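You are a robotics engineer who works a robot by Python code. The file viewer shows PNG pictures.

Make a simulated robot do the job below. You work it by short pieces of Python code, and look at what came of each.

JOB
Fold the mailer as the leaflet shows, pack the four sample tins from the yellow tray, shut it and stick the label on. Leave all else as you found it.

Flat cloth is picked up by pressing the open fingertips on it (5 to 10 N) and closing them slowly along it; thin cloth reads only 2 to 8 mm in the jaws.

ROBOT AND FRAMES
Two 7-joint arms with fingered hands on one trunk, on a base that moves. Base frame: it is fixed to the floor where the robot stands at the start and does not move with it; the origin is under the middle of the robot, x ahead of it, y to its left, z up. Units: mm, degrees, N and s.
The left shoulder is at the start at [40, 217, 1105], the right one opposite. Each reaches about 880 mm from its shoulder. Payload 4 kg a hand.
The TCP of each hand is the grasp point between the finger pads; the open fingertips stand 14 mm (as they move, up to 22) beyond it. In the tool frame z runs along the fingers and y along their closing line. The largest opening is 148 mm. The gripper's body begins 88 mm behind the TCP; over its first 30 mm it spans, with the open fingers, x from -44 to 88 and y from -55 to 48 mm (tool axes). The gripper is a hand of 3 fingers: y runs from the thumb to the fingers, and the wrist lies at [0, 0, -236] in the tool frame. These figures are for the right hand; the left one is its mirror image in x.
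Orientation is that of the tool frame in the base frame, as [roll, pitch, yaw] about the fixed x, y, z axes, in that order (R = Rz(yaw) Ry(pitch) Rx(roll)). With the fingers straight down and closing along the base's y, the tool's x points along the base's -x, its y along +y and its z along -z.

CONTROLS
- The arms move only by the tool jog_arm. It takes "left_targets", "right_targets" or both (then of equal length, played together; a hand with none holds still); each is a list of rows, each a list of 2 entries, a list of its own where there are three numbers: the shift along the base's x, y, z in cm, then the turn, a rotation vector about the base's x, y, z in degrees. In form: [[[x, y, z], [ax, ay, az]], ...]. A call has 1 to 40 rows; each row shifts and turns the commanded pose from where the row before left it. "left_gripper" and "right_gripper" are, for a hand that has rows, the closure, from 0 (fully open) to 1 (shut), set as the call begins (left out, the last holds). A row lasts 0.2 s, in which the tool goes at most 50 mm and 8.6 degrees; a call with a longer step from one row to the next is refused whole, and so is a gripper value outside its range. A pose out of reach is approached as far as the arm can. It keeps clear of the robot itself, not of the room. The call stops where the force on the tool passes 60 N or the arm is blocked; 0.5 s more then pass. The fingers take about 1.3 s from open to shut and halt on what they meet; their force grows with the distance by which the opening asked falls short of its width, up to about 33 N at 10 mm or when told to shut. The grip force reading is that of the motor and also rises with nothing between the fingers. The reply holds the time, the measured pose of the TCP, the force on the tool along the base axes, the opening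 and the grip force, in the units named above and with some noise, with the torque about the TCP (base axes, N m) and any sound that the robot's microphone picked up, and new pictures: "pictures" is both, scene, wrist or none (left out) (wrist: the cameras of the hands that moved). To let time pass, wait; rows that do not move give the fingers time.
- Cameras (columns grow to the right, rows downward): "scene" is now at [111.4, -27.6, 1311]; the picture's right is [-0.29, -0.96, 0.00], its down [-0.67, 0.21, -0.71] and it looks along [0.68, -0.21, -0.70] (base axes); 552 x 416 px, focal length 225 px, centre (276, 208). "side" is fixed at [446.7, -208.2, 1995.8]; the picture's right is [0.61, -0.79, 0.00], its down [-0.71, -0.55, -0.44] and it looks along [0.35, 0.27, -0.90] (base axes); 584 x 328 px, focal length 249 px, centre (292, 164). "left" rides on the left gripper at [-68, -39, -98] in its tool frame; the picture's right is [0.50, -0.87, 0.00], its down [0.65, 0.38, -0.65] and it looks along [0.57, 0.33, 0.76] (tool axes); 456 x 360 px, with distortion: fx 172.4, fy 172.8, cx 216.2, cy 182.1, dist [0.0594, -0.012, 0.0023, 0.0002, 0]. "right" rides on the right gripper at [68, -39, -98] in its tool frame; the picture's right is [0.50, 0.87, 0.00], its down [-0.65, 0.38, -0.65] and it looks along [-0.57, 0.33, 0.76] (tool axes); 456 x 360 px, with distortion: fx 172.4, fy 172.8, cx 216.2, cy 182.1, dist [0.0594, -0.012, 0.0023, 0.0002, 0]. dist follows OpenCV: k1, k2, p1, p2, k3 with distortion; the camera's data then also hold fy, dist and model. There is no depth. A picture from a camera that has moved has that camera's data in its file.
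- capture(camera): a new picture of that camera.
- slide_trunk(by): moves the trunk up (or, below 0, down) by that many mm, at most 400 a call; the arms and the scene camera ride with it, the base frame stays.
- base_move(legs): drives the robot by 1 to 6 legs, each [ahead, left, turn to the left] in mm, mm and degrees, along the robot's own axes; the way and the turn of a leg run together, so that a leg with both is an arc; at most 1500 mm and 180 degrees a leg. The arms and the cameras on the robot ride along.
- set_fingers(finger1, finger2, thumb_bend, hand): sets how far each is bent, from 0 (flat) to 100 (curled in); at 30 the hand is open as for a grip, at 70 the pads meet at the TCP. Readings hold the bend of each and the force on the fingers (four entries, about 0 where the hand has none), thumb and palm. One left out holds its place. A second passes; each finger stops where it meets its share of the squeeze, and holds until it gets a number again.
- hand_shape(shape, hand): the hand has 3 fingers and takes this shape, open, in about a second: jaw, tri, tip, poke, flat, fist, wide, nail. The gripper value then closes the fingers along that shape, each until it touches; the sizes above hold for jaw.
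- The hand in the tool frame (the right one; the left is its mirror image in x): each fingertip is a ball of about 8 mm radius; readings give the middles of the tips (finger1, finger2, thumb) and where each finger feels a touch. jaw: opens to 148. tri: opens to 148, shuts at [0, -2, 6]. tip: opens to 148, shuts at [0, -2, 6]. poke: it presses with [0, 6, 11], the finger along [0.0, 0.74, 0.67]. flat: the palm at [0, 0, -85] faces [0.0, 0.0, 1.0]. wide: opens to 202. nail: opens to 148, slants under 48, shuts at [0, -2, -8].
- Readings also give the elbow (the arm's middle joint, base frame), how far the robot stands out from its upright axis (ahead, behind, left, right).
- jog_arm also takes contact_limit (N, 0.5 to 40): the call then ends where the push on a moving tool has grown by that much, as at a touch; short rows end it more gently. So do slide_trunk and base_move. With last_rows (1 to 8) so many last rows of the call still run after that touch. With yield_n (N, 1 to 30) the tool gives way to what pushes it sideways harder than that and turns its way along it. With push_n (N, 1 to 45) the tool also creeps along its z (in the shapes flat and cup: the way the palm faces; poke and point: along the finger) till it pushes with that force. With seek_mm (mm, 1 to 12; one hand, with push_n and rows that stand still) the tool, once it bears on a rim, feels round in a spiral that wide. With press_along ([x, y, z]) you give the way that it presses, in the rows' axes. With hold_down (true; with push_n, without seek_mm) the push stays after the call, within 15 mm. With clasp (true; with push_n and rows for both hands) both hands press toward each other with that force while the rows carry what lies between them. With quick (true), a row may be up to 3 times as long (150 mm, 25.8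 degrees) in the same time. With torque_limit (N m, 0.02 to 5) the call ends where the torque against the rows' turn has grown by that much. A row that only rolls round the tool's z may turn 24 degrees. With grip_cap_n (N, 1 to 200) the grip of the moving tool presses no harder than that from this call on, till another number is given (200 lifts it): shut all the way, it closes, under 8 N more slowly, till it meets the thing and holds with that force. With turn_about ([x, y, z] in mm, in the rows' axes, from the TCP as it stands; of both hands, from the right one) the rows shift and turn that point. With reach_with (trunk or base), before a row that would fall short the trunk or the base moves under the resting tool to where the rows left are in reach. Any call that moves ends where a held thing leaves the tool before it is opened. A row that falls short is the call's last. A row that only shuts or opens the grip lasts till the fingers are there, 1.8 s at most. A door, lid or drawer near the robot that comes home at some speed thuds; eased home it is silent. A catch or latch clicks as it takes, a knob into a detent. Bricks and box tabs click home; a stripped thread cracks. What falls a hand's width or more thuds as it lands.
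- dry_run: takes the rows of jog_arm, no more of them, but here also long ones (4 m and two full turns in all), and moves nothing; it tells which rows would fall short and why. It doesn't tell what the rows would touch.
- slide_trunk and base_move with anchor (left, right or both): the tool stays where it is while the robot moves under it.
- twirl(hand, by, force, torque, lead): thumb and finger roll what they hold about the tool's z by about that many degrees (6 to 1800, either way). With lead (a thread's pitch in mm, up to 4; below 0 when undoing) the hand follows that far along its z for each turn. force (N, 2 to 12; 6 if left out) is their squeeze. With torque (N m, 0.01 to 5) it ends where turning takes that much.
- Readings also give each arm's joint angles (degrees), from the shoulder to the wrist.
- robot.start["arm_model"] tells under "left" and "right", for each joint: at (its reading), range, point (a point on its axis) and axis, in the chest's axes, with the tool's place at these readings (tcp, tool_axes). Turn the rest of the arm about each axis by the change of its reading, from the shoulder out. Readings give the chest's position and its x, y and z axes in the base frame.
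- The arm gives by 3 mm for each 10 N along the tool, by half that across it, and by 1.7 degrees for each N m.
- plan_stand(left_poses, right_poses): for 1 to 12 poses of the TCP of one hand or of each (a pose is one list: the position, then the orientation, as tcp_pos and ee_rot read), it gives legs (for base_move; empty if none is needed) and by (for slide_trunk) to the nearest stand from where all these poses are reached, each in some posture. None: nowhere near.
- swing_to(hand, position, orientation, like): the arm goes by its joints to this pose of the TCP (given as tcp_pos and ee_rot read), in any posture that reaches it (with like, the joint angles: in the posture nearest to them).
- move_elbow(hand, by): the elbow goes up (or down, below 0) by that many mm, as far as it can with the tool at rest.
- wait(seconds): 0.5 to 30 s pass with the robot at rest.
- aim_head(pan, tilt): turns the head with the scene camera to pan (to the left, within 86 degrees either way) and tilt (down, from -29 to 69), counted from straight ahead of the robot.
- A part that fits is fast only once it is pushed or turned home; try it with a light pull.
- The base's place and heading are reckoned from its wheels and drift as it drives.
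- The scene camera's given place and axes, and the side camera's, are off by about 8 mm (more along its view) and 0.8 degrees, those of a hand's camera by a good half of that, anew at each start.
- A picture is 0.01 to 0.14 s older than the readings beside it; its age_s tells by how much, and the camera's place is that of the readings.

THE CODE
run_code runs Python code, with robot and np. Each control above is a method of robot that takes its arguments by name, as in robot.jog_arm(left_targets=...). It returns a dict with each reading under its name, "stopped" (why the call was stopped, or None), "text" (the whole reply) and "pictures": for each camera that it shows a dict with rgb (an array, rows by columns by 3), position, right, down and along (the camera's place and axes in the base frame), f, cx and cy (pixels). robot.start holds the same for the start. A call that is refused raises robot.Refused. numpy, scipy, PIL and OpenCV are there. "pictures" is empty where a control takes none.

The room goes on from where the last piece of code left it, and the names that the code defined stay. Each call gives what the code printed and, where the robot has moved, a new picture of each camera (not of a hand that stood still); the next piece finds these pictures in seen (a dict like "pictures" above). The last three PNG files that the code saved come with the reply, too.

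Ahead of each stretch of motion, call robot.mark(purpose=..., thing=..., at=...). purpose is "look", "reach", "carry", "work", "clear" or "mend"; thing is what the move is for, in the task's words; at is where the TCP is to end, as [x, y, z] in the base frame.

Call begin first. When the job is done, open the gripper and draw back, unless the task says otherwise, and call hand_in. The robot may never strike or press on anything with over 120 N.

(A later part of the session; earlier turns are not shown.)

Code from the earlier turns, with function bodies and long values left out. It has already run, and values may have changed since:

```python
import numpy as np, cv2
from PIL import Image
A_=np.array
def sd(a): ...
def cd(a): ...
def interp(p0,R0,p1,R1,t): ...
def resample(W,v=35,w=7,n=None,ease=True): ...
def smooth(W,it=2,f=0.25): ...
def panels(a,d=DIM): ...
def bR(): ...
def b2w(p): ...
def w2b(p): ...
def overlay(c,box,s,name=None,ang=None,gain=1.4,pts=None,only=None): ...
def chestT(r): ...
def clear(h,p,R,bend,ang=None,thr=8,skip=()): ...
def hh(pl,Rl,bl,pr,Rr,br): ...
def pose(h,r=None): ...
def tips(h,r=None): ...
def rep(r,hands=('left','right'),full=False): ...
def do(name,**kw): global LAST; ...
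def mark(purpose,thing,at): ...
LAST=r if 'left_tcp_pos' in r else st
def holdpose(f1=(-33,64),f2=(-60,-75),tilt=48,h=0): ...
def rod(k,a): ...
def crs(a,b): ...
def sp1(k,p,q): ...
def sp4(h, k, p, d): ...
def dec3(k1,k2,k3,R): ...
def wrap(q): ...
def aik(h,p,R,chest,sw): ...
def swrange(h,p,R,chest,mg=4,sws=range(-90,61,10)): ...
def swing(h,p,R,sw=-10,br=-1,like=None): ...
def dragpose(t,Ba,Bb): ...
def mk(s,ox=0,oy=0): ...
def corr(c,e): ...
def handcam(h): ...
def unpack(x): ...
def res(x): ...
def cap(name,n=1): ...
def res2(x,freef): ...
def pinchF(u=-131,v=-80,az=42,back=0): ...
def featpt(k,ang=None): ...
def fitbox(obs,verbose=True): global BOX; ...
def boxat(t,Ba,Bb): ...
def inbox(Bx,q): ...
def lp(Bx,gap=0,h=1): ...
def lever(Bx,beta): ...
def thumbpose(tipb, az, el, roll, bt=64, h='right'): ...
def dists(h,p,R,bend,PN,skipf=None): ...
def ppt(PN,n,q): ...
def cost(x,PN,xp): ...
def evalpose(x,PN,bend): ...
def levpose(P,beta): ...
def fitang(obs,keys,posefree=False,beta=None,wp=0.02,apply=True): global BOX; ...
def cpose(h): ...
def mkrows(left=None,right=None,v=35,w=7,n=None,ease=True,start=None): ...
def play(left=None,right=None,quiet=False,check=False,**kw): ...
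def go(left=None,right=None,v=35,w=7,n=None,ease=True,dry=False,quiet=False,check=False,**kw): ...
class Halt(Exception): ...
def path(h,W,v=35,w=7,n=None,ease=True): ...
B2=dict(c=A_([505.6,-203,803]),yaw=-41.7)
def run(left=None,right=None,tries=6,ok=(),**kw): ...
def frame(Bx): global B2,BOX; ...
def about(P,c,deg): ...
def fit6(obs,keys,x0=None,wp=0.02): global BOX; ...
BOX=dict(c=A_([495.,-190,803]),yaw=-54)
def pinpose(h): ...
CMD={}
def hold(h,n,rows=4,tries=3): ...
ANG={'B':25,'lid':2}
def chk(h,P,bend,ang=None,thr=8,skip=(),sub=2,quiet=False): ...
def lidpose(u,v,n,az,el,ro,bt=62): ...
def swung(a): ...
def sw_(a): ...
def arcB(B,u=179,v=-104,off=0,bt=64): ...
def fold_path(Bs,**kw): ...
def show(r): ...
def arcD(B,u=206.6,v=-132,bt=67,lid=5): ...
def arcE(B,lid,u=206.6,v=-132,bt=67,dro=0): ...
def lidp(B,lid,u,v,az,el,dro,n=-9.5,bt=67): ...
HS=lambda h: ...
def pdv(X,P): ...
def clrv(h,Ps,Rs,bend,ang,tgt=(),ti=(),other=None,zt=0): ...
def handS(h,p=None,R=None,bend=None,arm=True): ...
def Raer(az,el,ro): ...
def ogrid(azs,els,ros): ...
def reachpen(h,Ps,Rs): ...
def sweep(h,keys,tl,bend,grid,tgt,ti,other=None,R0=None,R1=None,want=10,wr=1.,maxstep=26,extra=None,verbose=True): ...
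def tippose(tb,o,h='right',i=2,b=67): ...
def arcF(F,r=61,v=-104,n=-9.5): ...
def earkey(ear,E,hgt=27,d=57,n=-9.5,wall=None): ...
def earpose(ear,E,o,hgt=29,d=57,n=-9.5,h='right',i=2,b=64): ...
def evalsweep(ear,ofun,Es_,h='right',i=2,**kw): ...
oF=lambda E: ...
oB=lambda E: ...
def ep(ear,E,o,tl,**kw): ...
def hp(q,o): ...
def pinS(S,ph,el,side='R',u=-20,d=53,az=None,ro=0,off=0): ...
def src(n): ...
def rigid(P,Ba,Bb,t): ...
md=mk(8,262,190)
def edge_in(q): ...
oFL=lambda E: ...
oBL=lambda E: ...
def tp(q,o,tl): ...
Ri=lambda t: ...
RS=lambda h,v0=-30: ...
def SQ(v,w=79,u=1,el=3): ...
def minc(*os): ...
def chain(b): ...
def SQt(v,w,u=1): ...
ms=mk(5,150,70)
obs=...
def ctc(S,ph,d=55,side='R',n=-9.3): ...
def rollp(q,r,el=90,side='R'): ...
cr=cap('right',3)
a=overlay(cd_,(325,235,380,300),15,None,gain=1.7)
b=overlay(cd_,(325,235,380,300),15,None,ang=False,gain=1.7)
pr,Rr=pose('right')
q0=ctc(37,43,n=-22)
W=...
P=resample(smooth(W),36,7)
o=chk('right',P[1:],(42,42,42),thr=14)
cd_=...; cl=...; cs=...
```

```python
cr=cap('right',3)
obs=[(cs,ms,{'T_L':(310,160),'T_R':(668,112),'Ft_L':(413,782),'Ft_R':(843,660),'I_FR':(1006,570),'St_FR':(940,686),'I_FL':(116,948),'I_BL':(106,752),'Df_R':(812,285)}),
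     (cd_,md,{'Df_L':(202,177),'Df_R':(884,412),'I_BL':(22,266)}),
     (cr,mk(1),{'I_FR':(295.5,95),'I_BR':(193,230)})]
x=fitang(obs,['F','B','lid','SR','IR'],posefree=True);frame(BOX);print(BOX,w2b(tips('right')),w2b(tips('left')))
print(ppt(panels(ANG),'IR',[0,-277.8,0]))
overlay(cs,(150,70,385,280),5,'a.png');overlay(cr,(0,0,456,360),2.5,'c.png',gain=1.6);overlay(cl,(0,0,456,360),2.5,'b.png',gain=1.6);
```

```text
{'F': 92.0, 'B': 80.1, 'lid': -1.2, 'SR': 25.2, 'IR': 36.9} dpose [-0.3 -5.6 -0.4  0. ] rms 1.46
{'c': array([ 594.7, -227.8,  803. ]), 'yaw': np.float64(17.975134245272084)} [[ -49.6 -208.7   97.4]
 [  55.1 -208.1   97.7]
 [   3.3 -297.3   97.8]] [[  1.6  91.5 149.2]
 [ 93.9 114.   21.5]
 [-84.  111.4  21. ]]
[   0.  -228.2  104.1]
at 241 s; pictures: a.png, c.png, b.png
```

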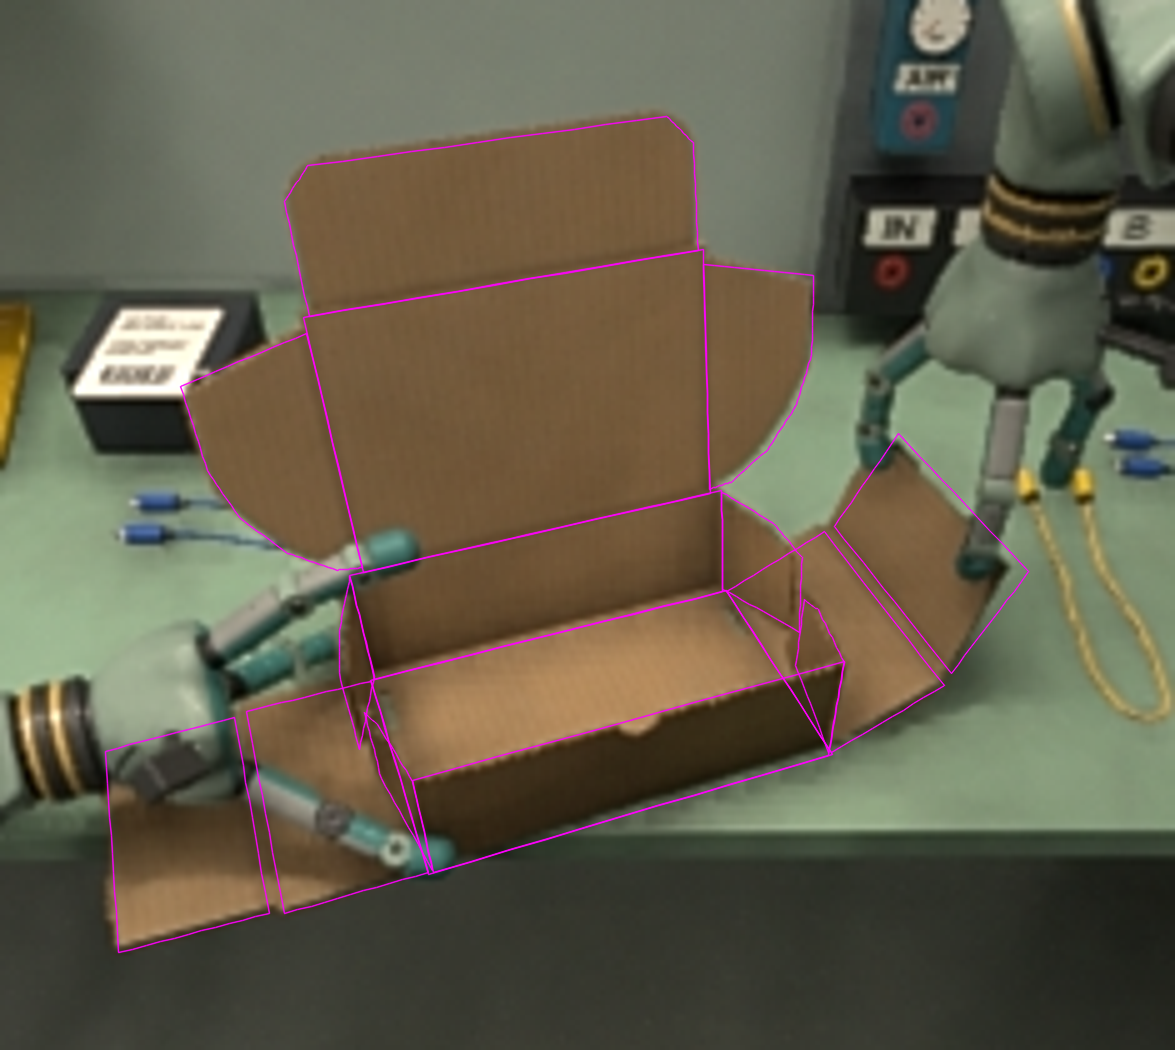

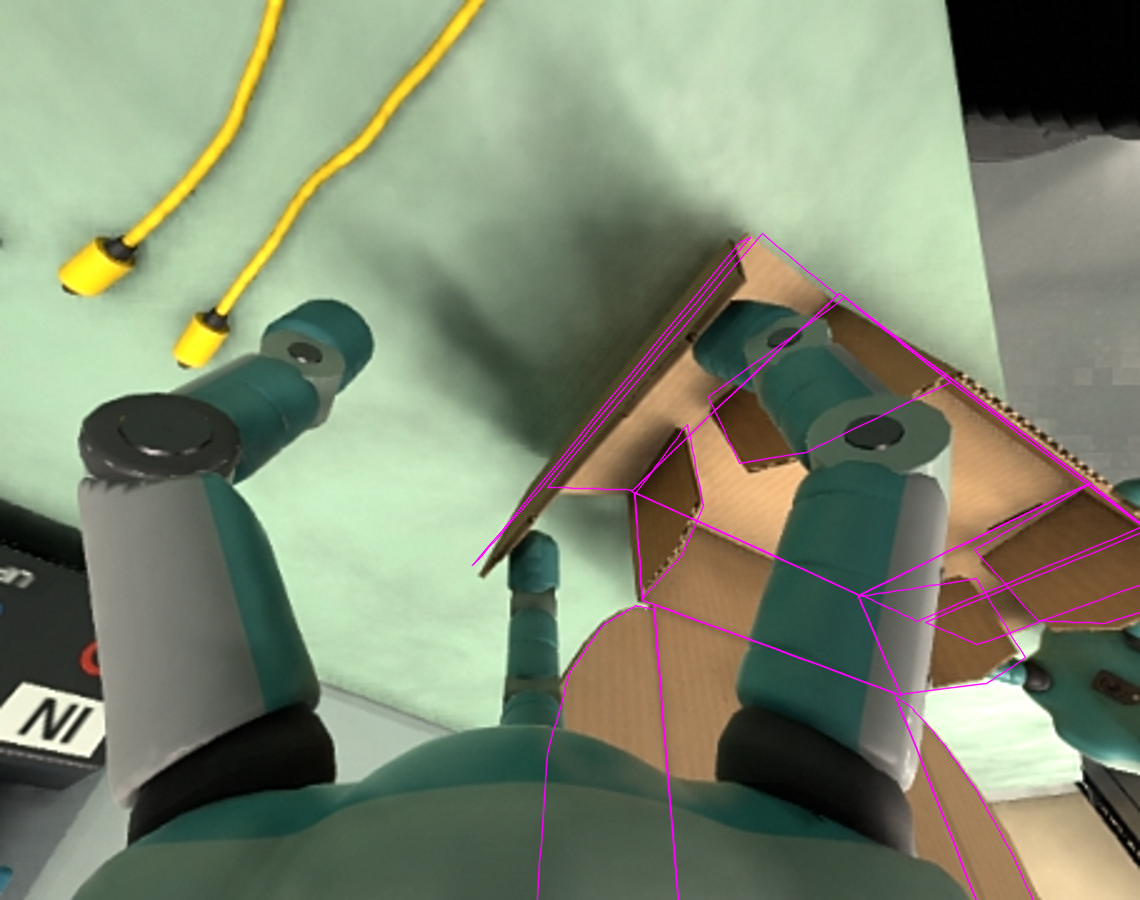

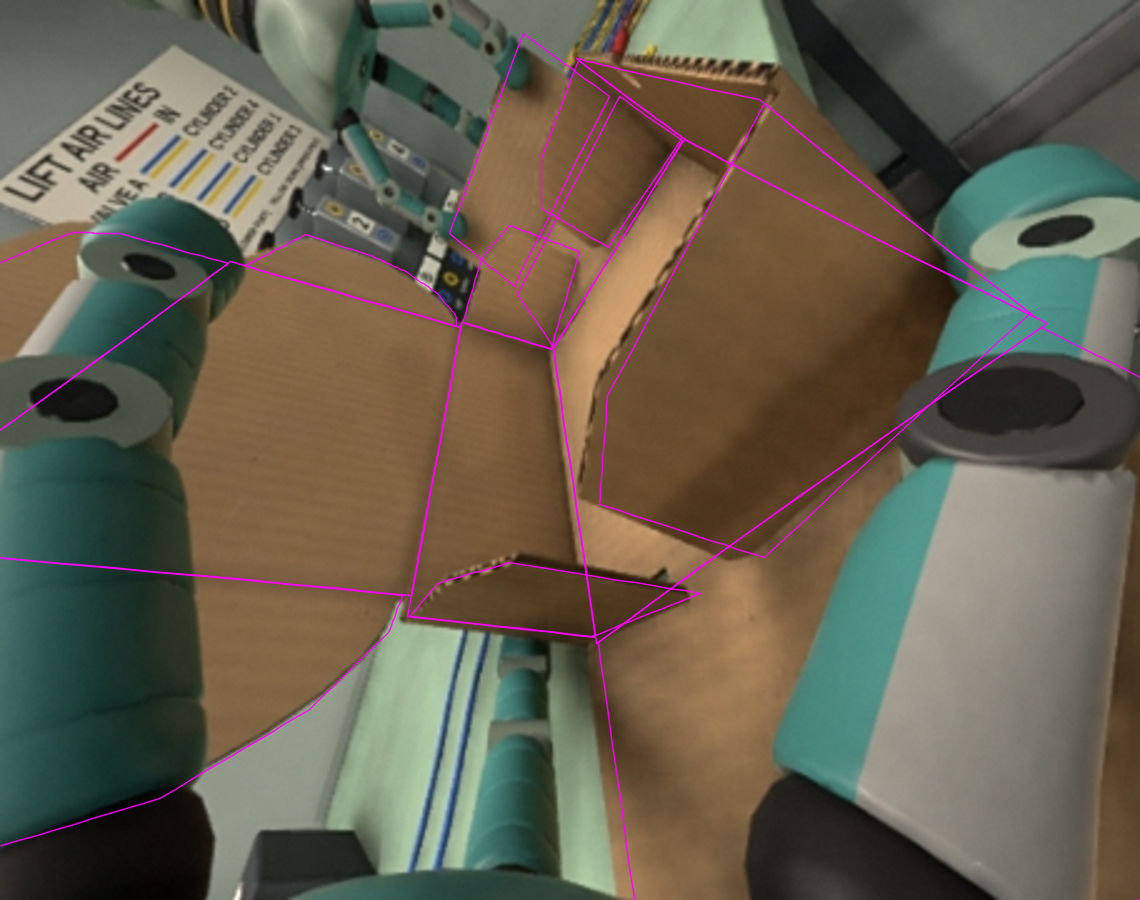

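```python
ANG.update({'SR':27,'IR':39,'F':90,'FL':77})
def rp(f,el,r=50,side='R'):   # f: (|v|,w) of the finger tips' middle
    t=-1 if side=='R' else 1
    return rollp([0,t*f[0],f[1]],r,el,side)
def thumb_of(f,el,r=50): return A_([f[0]+1.5*r*sd(el),f[1]-1.5*r*cd(el)])
for S,ph in ((27,39),(45,55),(60,70),(75,75),(90,65),(90,90),(90,110),(90,125),(90,140),(90,160),(90,180)):
    print(S,ph,ctc(S,ph,52)[1:].round(1))
KW=[((246,86),80),((216,84),74),((178,104),60),((132,112),48),((96,110),46),((74.5,109),46.5)]
cp,CR=chestT(LAST);ch2=(cp+[70,0,0],CR)
for f,el in KW: print(f,el,thumb_of(f,el).round(),swrange('right',*rp(f,el),ch2))
print(swrange('left',*pose('left'),ch2))
```

```text
27 39 [-221.    83.1]
45 55 [-174.9  112.8]
60 70 [-130.1  118. ]
75 75 [-95.7 113.2]
90 65 [-72.4 111.6]
90 90 [-62.3  89.5]
90 110 [-61.5  70.1]
90 125 [-65.1  56.2]
90 140 [-72.1  43.6]
90 160 [-85.8  30.6]
90 180 [-102.9   23. ]
(246, 86) 80 [320.  73.] + ....65########33  - ....6#########55 [98, 38, -103, 68, -102, 100, 69] [92, 38, -90, 68, 136, -109, -43]
(216, 84) 74 [288.  63.] + ....55########33  - ....6########555 [97, 38, -103, 69, -95, 97, 71] [91, 38, -90, 69, 140, -105, -44]
(178, 104) 60 [243.  66.] + ....5#########33  - ....#######55553 [90, 39, -90, 67, -92, 102, 67] [78, 37, -65, 67, 144, -119, -36]
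(132, 112) 48 [188.  62.] + ...5##########33  - ...#######555533 [87, 38, -89, 68, -79, 97, 68] [70, 34, -53, 68, 147, -120, -33]
(96, 110) 46 [150.  58.] + ..6###########33  - ..6#######555533 [80, 37, -77, 73, -87, 98, 75] [68, 33, -53, 73, 145, -114, -32]
(74.5, 109) 46.5 [129.  57.] + ..5###########33  - ..6#######555533 [80, 36, -77, 76, -87, 95, 80] [68, 32, -54, 76, 143, -112, -30]
+ ##############33  - #########5####33 [29, 50, -45, 109, -56, 35, 152] [22, 45, -33, 109, 132, -43, 2]
at 241 s; pictures: none, as the robot has not moved
```

```python
mark('mend','mailer right inner wall',rp((246,88),80)[0])
pl0=pose('left');pr0=pose('right')
r=do('base_move',legs=[[70,0,0]],anchor='both');rep(r);CMD={}
print(pose('left')[0]-pl0[0],pose('right')[0]-pr0[0],r['robot x, y, heading'])
cs=cap('scene',3);cd_=cap('side',3);cr=cap('right',2)
overlay(cs,(130,70,400,310),4.4,'a.png');overlay(cd_,(262,190,392,328),8,'b.png');overlay(cr,(0,0,456,360),2.5,'c.png');
```

```text
t 243.1 stopped: None
  left p [565.4, -127.5, 876.4] rot [96.7, 59.3, 23.8] F [0.5, -0.8, -0.2] T [-0.03, 0.0, 0.01] w 139.4 gf 1.3 bend [31.0, 10.0, 6.0] ff [0.0, 1.6, 0.1, 0.0, 1.5, 0.0]
    q [18.6, 40.3, -25.7, 108.3, 127.4, -50.1, 7.6] elbow [244.7, 220.8, 846.7] tips(box) [[2.4, 91.7, 151.0], [94.9, 114.3, 23.5], [-81.3, 111.1, 23.3]]
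  right p [667.9, -453.0, 907.3] rot [-179.8, 0.2, -161.7] F [-0.3, 0.1, 0.2] T [-0.05, 0.01, -0.01] w 102.1 gf 0.0 bend [42.0, 42.0, 43.0] ff [0.1, 0.1, 0.0, 0.1, 0.0, 0.0]
    q [94.1, 35.2, -90.1, 78.7, -124.7, 113.2, 77.9] elbow [442.4, -622.2, 1128.2] tips(box) [[-52.4, -207.2, 97.8], [52.3, -206.6, 98.3], [0.4, -295.8, 98.3]]
  >> left_touch: [-, [83.4, 47.0, -9.2], [3.7, -91.9, -7.4]]
[0.7 0.6 1.9] [-3.2  0.6  0.5] [82.4, -216.7, -0.1]
at 243 s; pictures: scene, side, a.png, b.png, c.png
```

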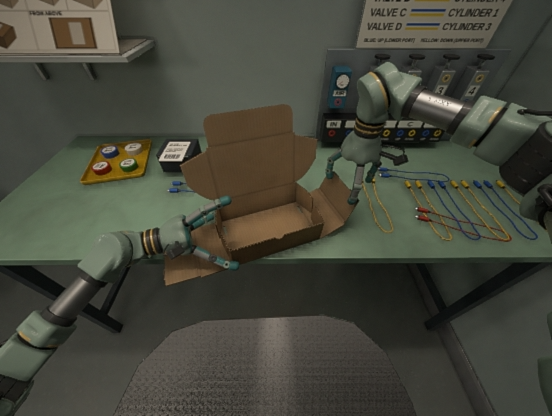

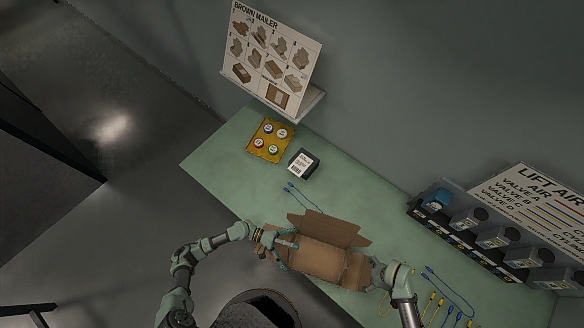

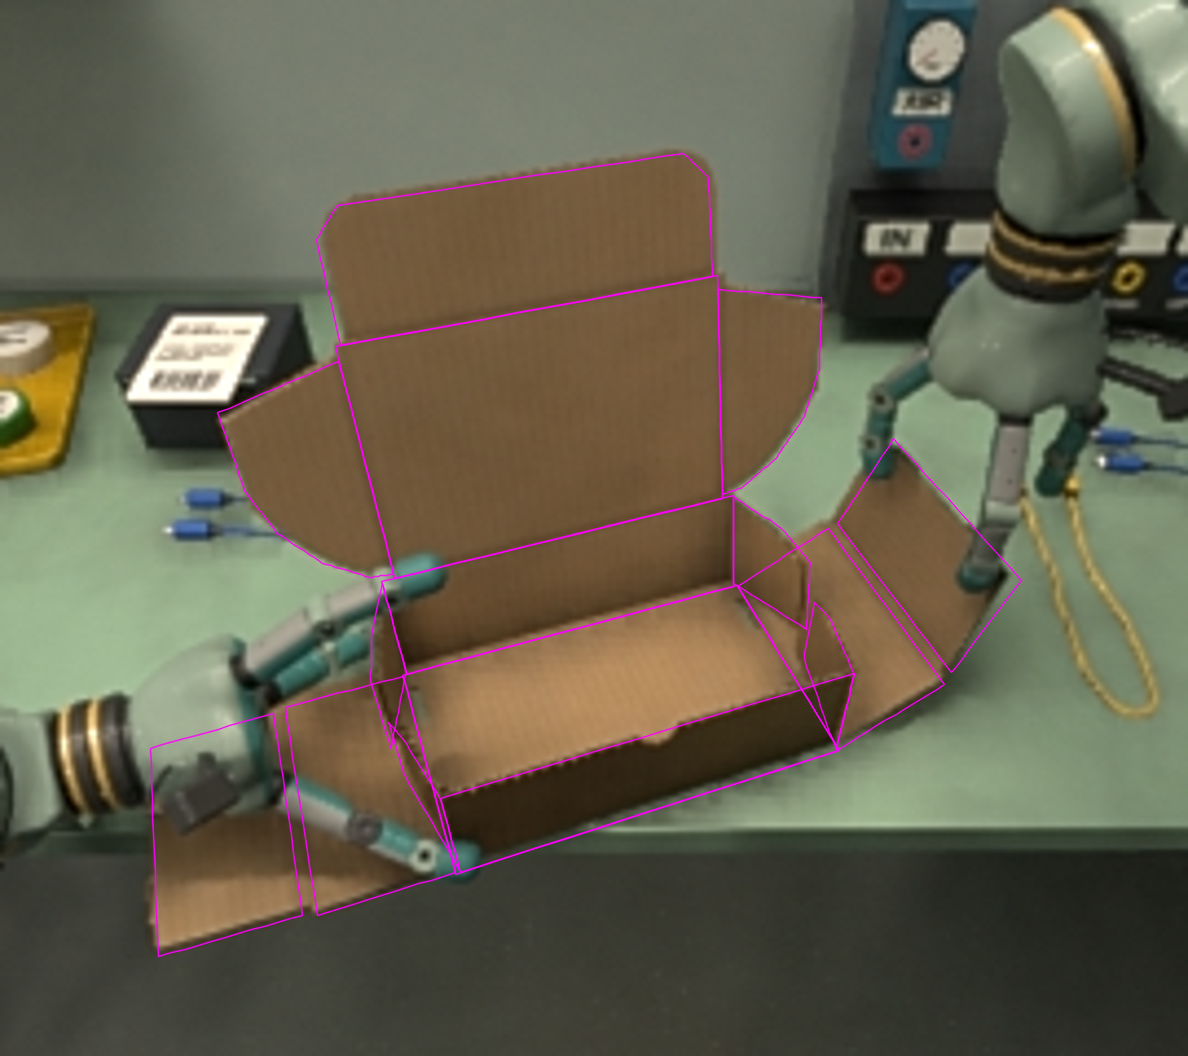

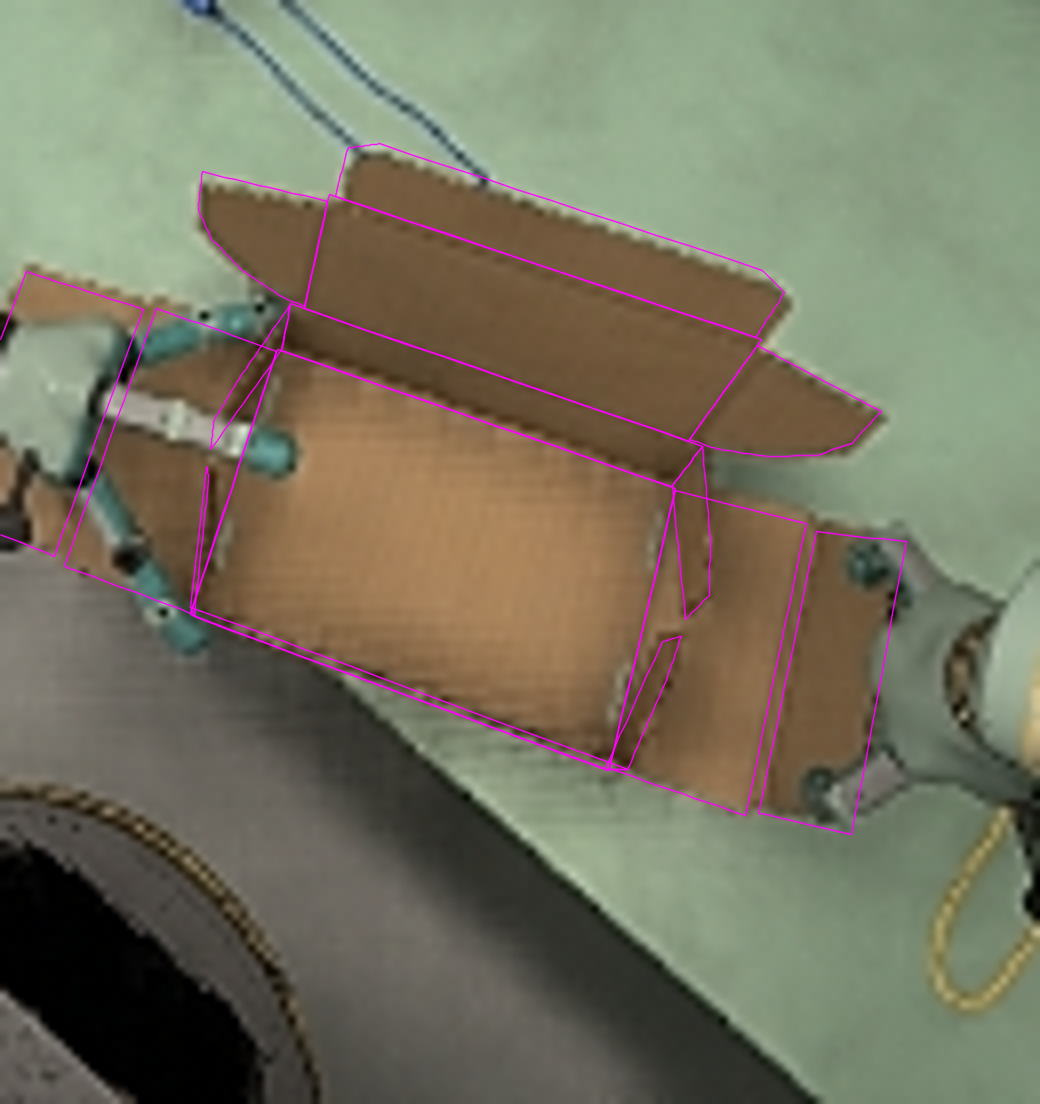

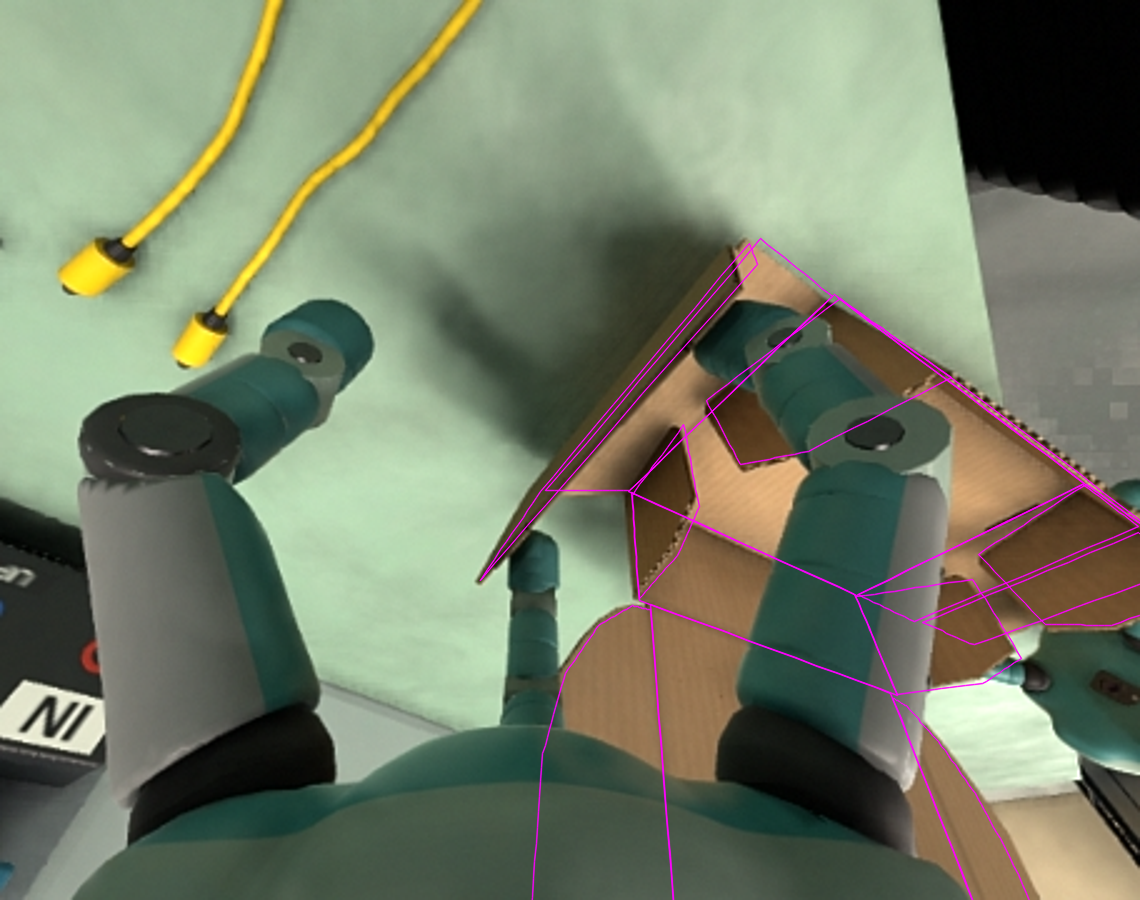

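```python
W=[cpose('right'),rp((206,134),87),rp((246,136),78),rp((247,92),72)]
P1=resample(smooth(W),20,7,ease=False)
chk('right',P1[1:],(48,48,48),thr=14)
W=[P1[-1],rp((218,86),68),rp((178,104),58),rp((132,113),48),rp((96,111),46),rp((75,109),46.5)]
P2=resample(smooth(W),16,7,ease=False)
P2=P2[:-1]+[interp(*P2[-2],*P2[-1],.6),P2[-1]]
print(len(P1),len(P2),thumb_of((75,109),46.5))
mark('work','mailer right side wall',P2[-1][0])
r=run(right=P1+P2+[P2[-1]],right_gripper=0.43,check=True);rep(r,['left'])
ANG.update({'SR':89,'IR':64,'FR':89,'BR':89})
cs=cap('scene',3);cd_=cap('side',3);cr=cap('right',2);cl=cap('left',2)
overlay(cs,(160,90,380,290),5.5,'a.png');overlay(cl,(0,0,456,360),2.5,'b.png');overlay(cr,(0,0,456,360),2.5,'c.png');
```

```text
chk right 5 {'IR:tip0': (11.2, 0.0), 'IR:tip1': (11.3, 0.0)}
6 13 [129.4  57.4]
t 247.4 stopped: None
  right p [625.5, -320.2, 899.2] rot [136.4, -0.1, -162.1] F [0.2, -1.3, 1.0] T [-0.03, 0.03, 0.02] w 84.7 gf 0.2 bend [47.0, 47.0, 47.0] ff [0.8, 0.0, 0.1, 0.0, 1.1, 0.0]
    q [75.1, 34.5, -68.5, 75.5, -95.5, 100.6, 79.3] elbow [436.8, -622.7, 1034.8] tips(box) [[-42.9, -74.8, 109.0], [44.4, -75.2, 109.0], [0.8, -130.0, 56.7]]
  >> left_touch: [-, [83.8, 46.8, -8.5], [3.1, -92.1, -7.2]]
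  >> right_touch: [[46.4, 22.1, 15.6], -, [-0.3, -46.5, 11.2]]
  >> right joints allow a turn about the tool's z of: [90.0, -250.0]
   cmd-meas right [-0.8 -0.2 -0.1] 0.2
t 247.4 stopped: None
  left p [565.9, -127.5, 875.9] rot [96.8, 59.3, 23.8] F [0.0, 1.5, 0.1] T [0.1, -0.1, -0.03] w 139.8 gf 1.9 bend [31.0, 10.0, 6.0] ff [0.0, 1.9, 0.1, 0.0, 2.0, 0.1]
    q [18.7, 40.3, -25.7, 108.1, 127.5, -50.3, 7.6] elbow [244.7, 220.8, 846.7] tips(box) [[2.8, 91.5, 150.5], [95.4, 114.0, 23.0], [-82.4, 112.2, 21.8]]
  >> left_touch: [-, [83.8, 46.8, -8.5], [3.1, -92.1, -7.2]]
  >> right_touch: [[46.4, 22.1, 15.6], -, [-0.3, -46.5, 11.2]]
  >> right joints allow a turn about the tool's z of: [90.0, -250.0]
at 247 s; pictures: scene, right, side, a.png, b.png, c.png
```

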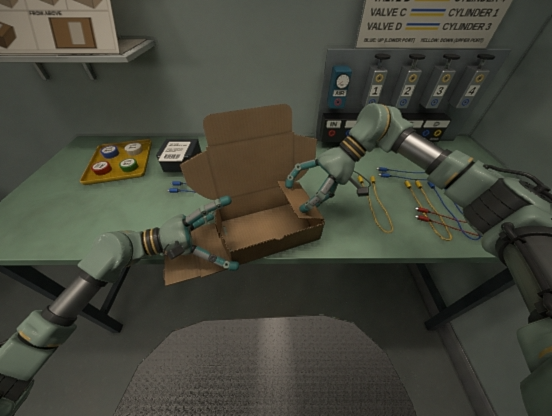

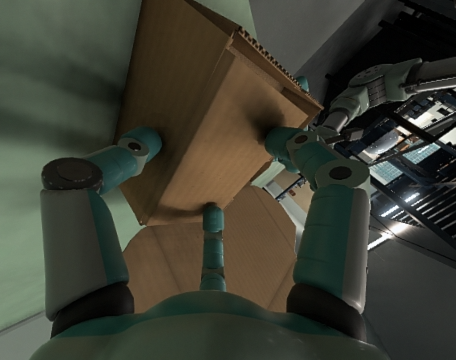

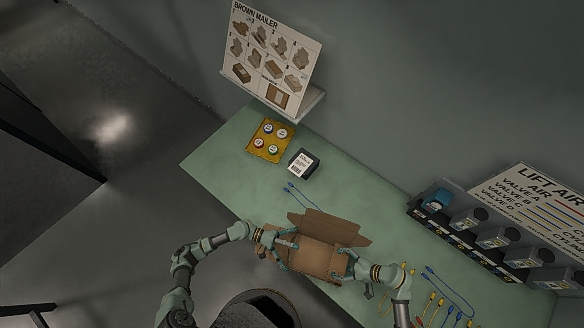

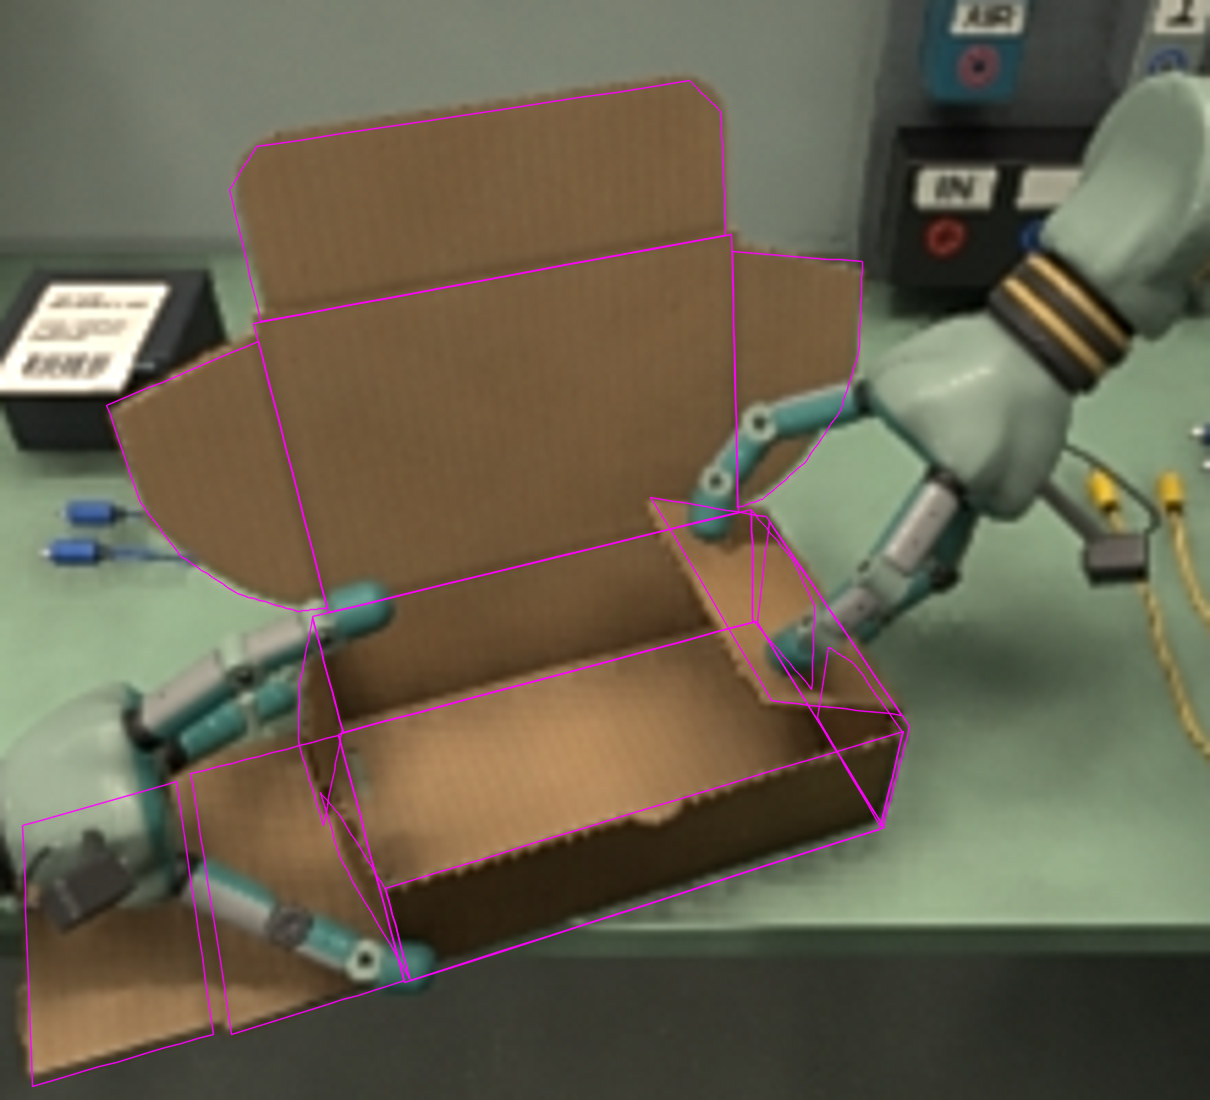

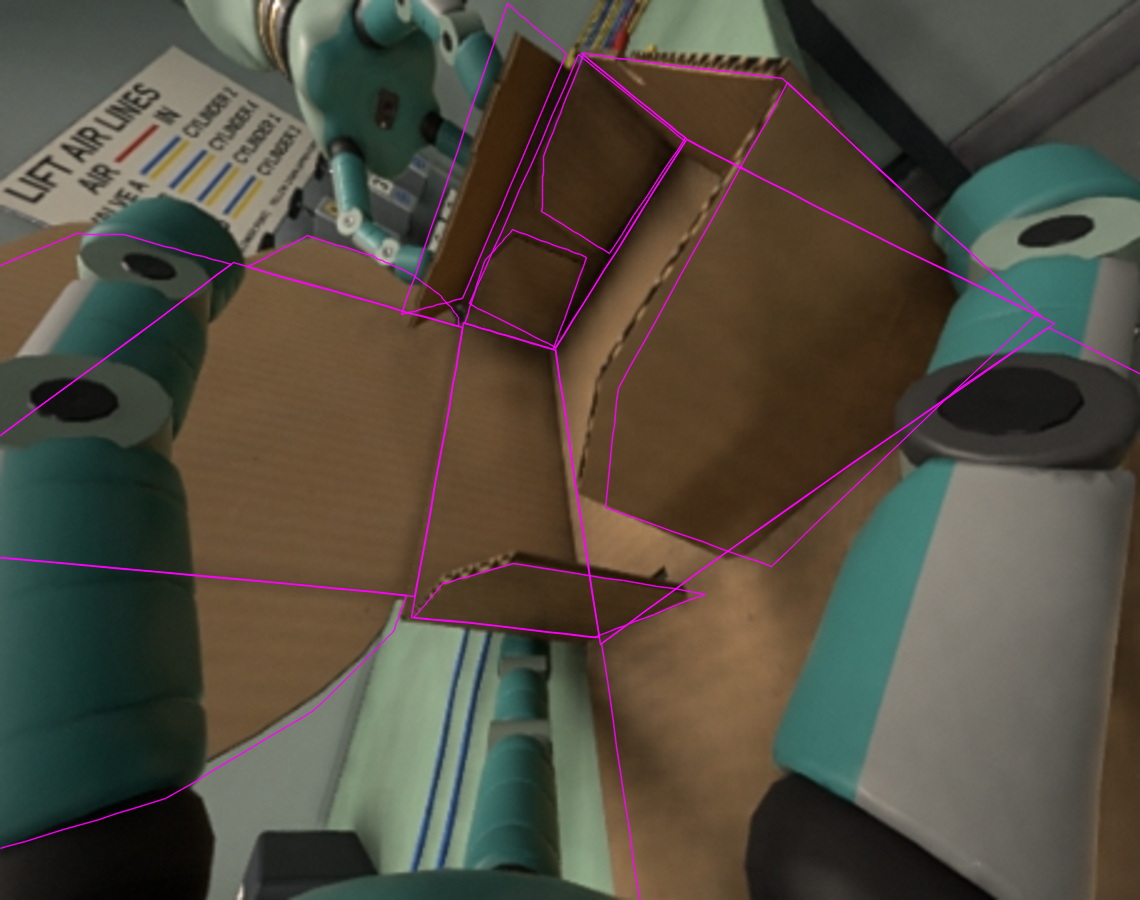

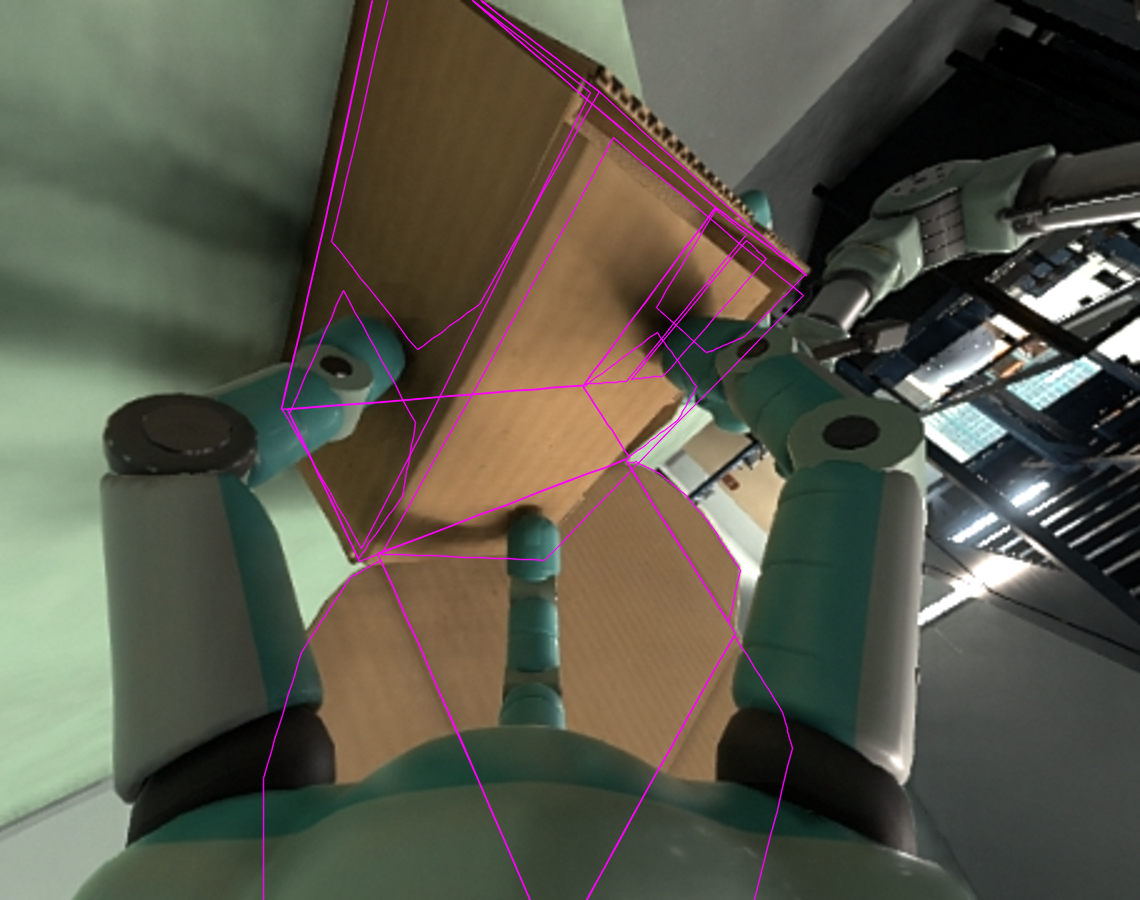

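```python
ANG['IR']=69
mark('work','mailer back wall',pose('left')[0])
r=do('set_fingers',finger2=17,hand='left');rep(r);print(r['left_fingertips'])
cs=cap('scene',3);cd_=cap('side',3);cr=cap('right',2);cl=cap('left',2)
ANG.update({'B':87})
overlay(cs,(160,90,380,290),5.5,'a.png');overlay(cl,(0,0,456,360),2.5,'b.png');overlay(cr,(0,0,456,360),2.5,'c.png');
```

```text
t 248.4 stopped: None
  left p [564.2, -126.9, 874.9] rot [97.0, 59.3, 24.3] F [0.6, 1.7, -0.8] T [0.11, -0.03, 0.15] w 139.7 gf 3.0 bend [31.0, 14.0, 7.0] ff [0.1, 3.8, 0.1, 0.1, 2.4, 0.0]
    q [18.6, 40.4, -25.7, 108.3, 127.1, -49.9, 7.8] elbow [243.5, 223.3, 846.4] tips(box) [[1.5, 92.5, 149.5], [88.7, 113.5, 23.2], [-83.9, 112.9, 20.8]]
  right p [625.4, -320.3, 899.1] rot [136.4, -0.1, -162.1] F [0.1, -3.0, 0.7] T [-0.08, 0.0, -0.01] w 84.9 gf 0.1 bend [47.0, 47.0, 47.0] ff [0.3, 0.2, 0.1, 0.1, 2.1, 0.0]
    q [75.1, 34.5, -68.5, 75.5, -95.5, 100.7, 79.3] elbow [436.8, -622.7, 1034.8] tips(box) [[-43.1, -74.8, 108.9], [44.2, -75.2, 108.9], [0.7, -130.1, 56.6]]
  >> left_mean force: [0.04, 2.12, -0.21]
  >> left_touch: [-, [82.1, 44.0, -7.1], [3.2, -92.4, -8.4]]
  >> right_mean force: [-0.19, -2.21, 1.41]
  >> right_touch: [[47.0, 21.7, 15.2], -, [-0.2, -47.0, 10.1]]
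[[-67.8, 39.1, 8.1], [86.3, 49.7, -4.6], [0.7, -100.2, -4.7]]
at 248 s; pictures: scene, side, a.png, b.png, c.png
```

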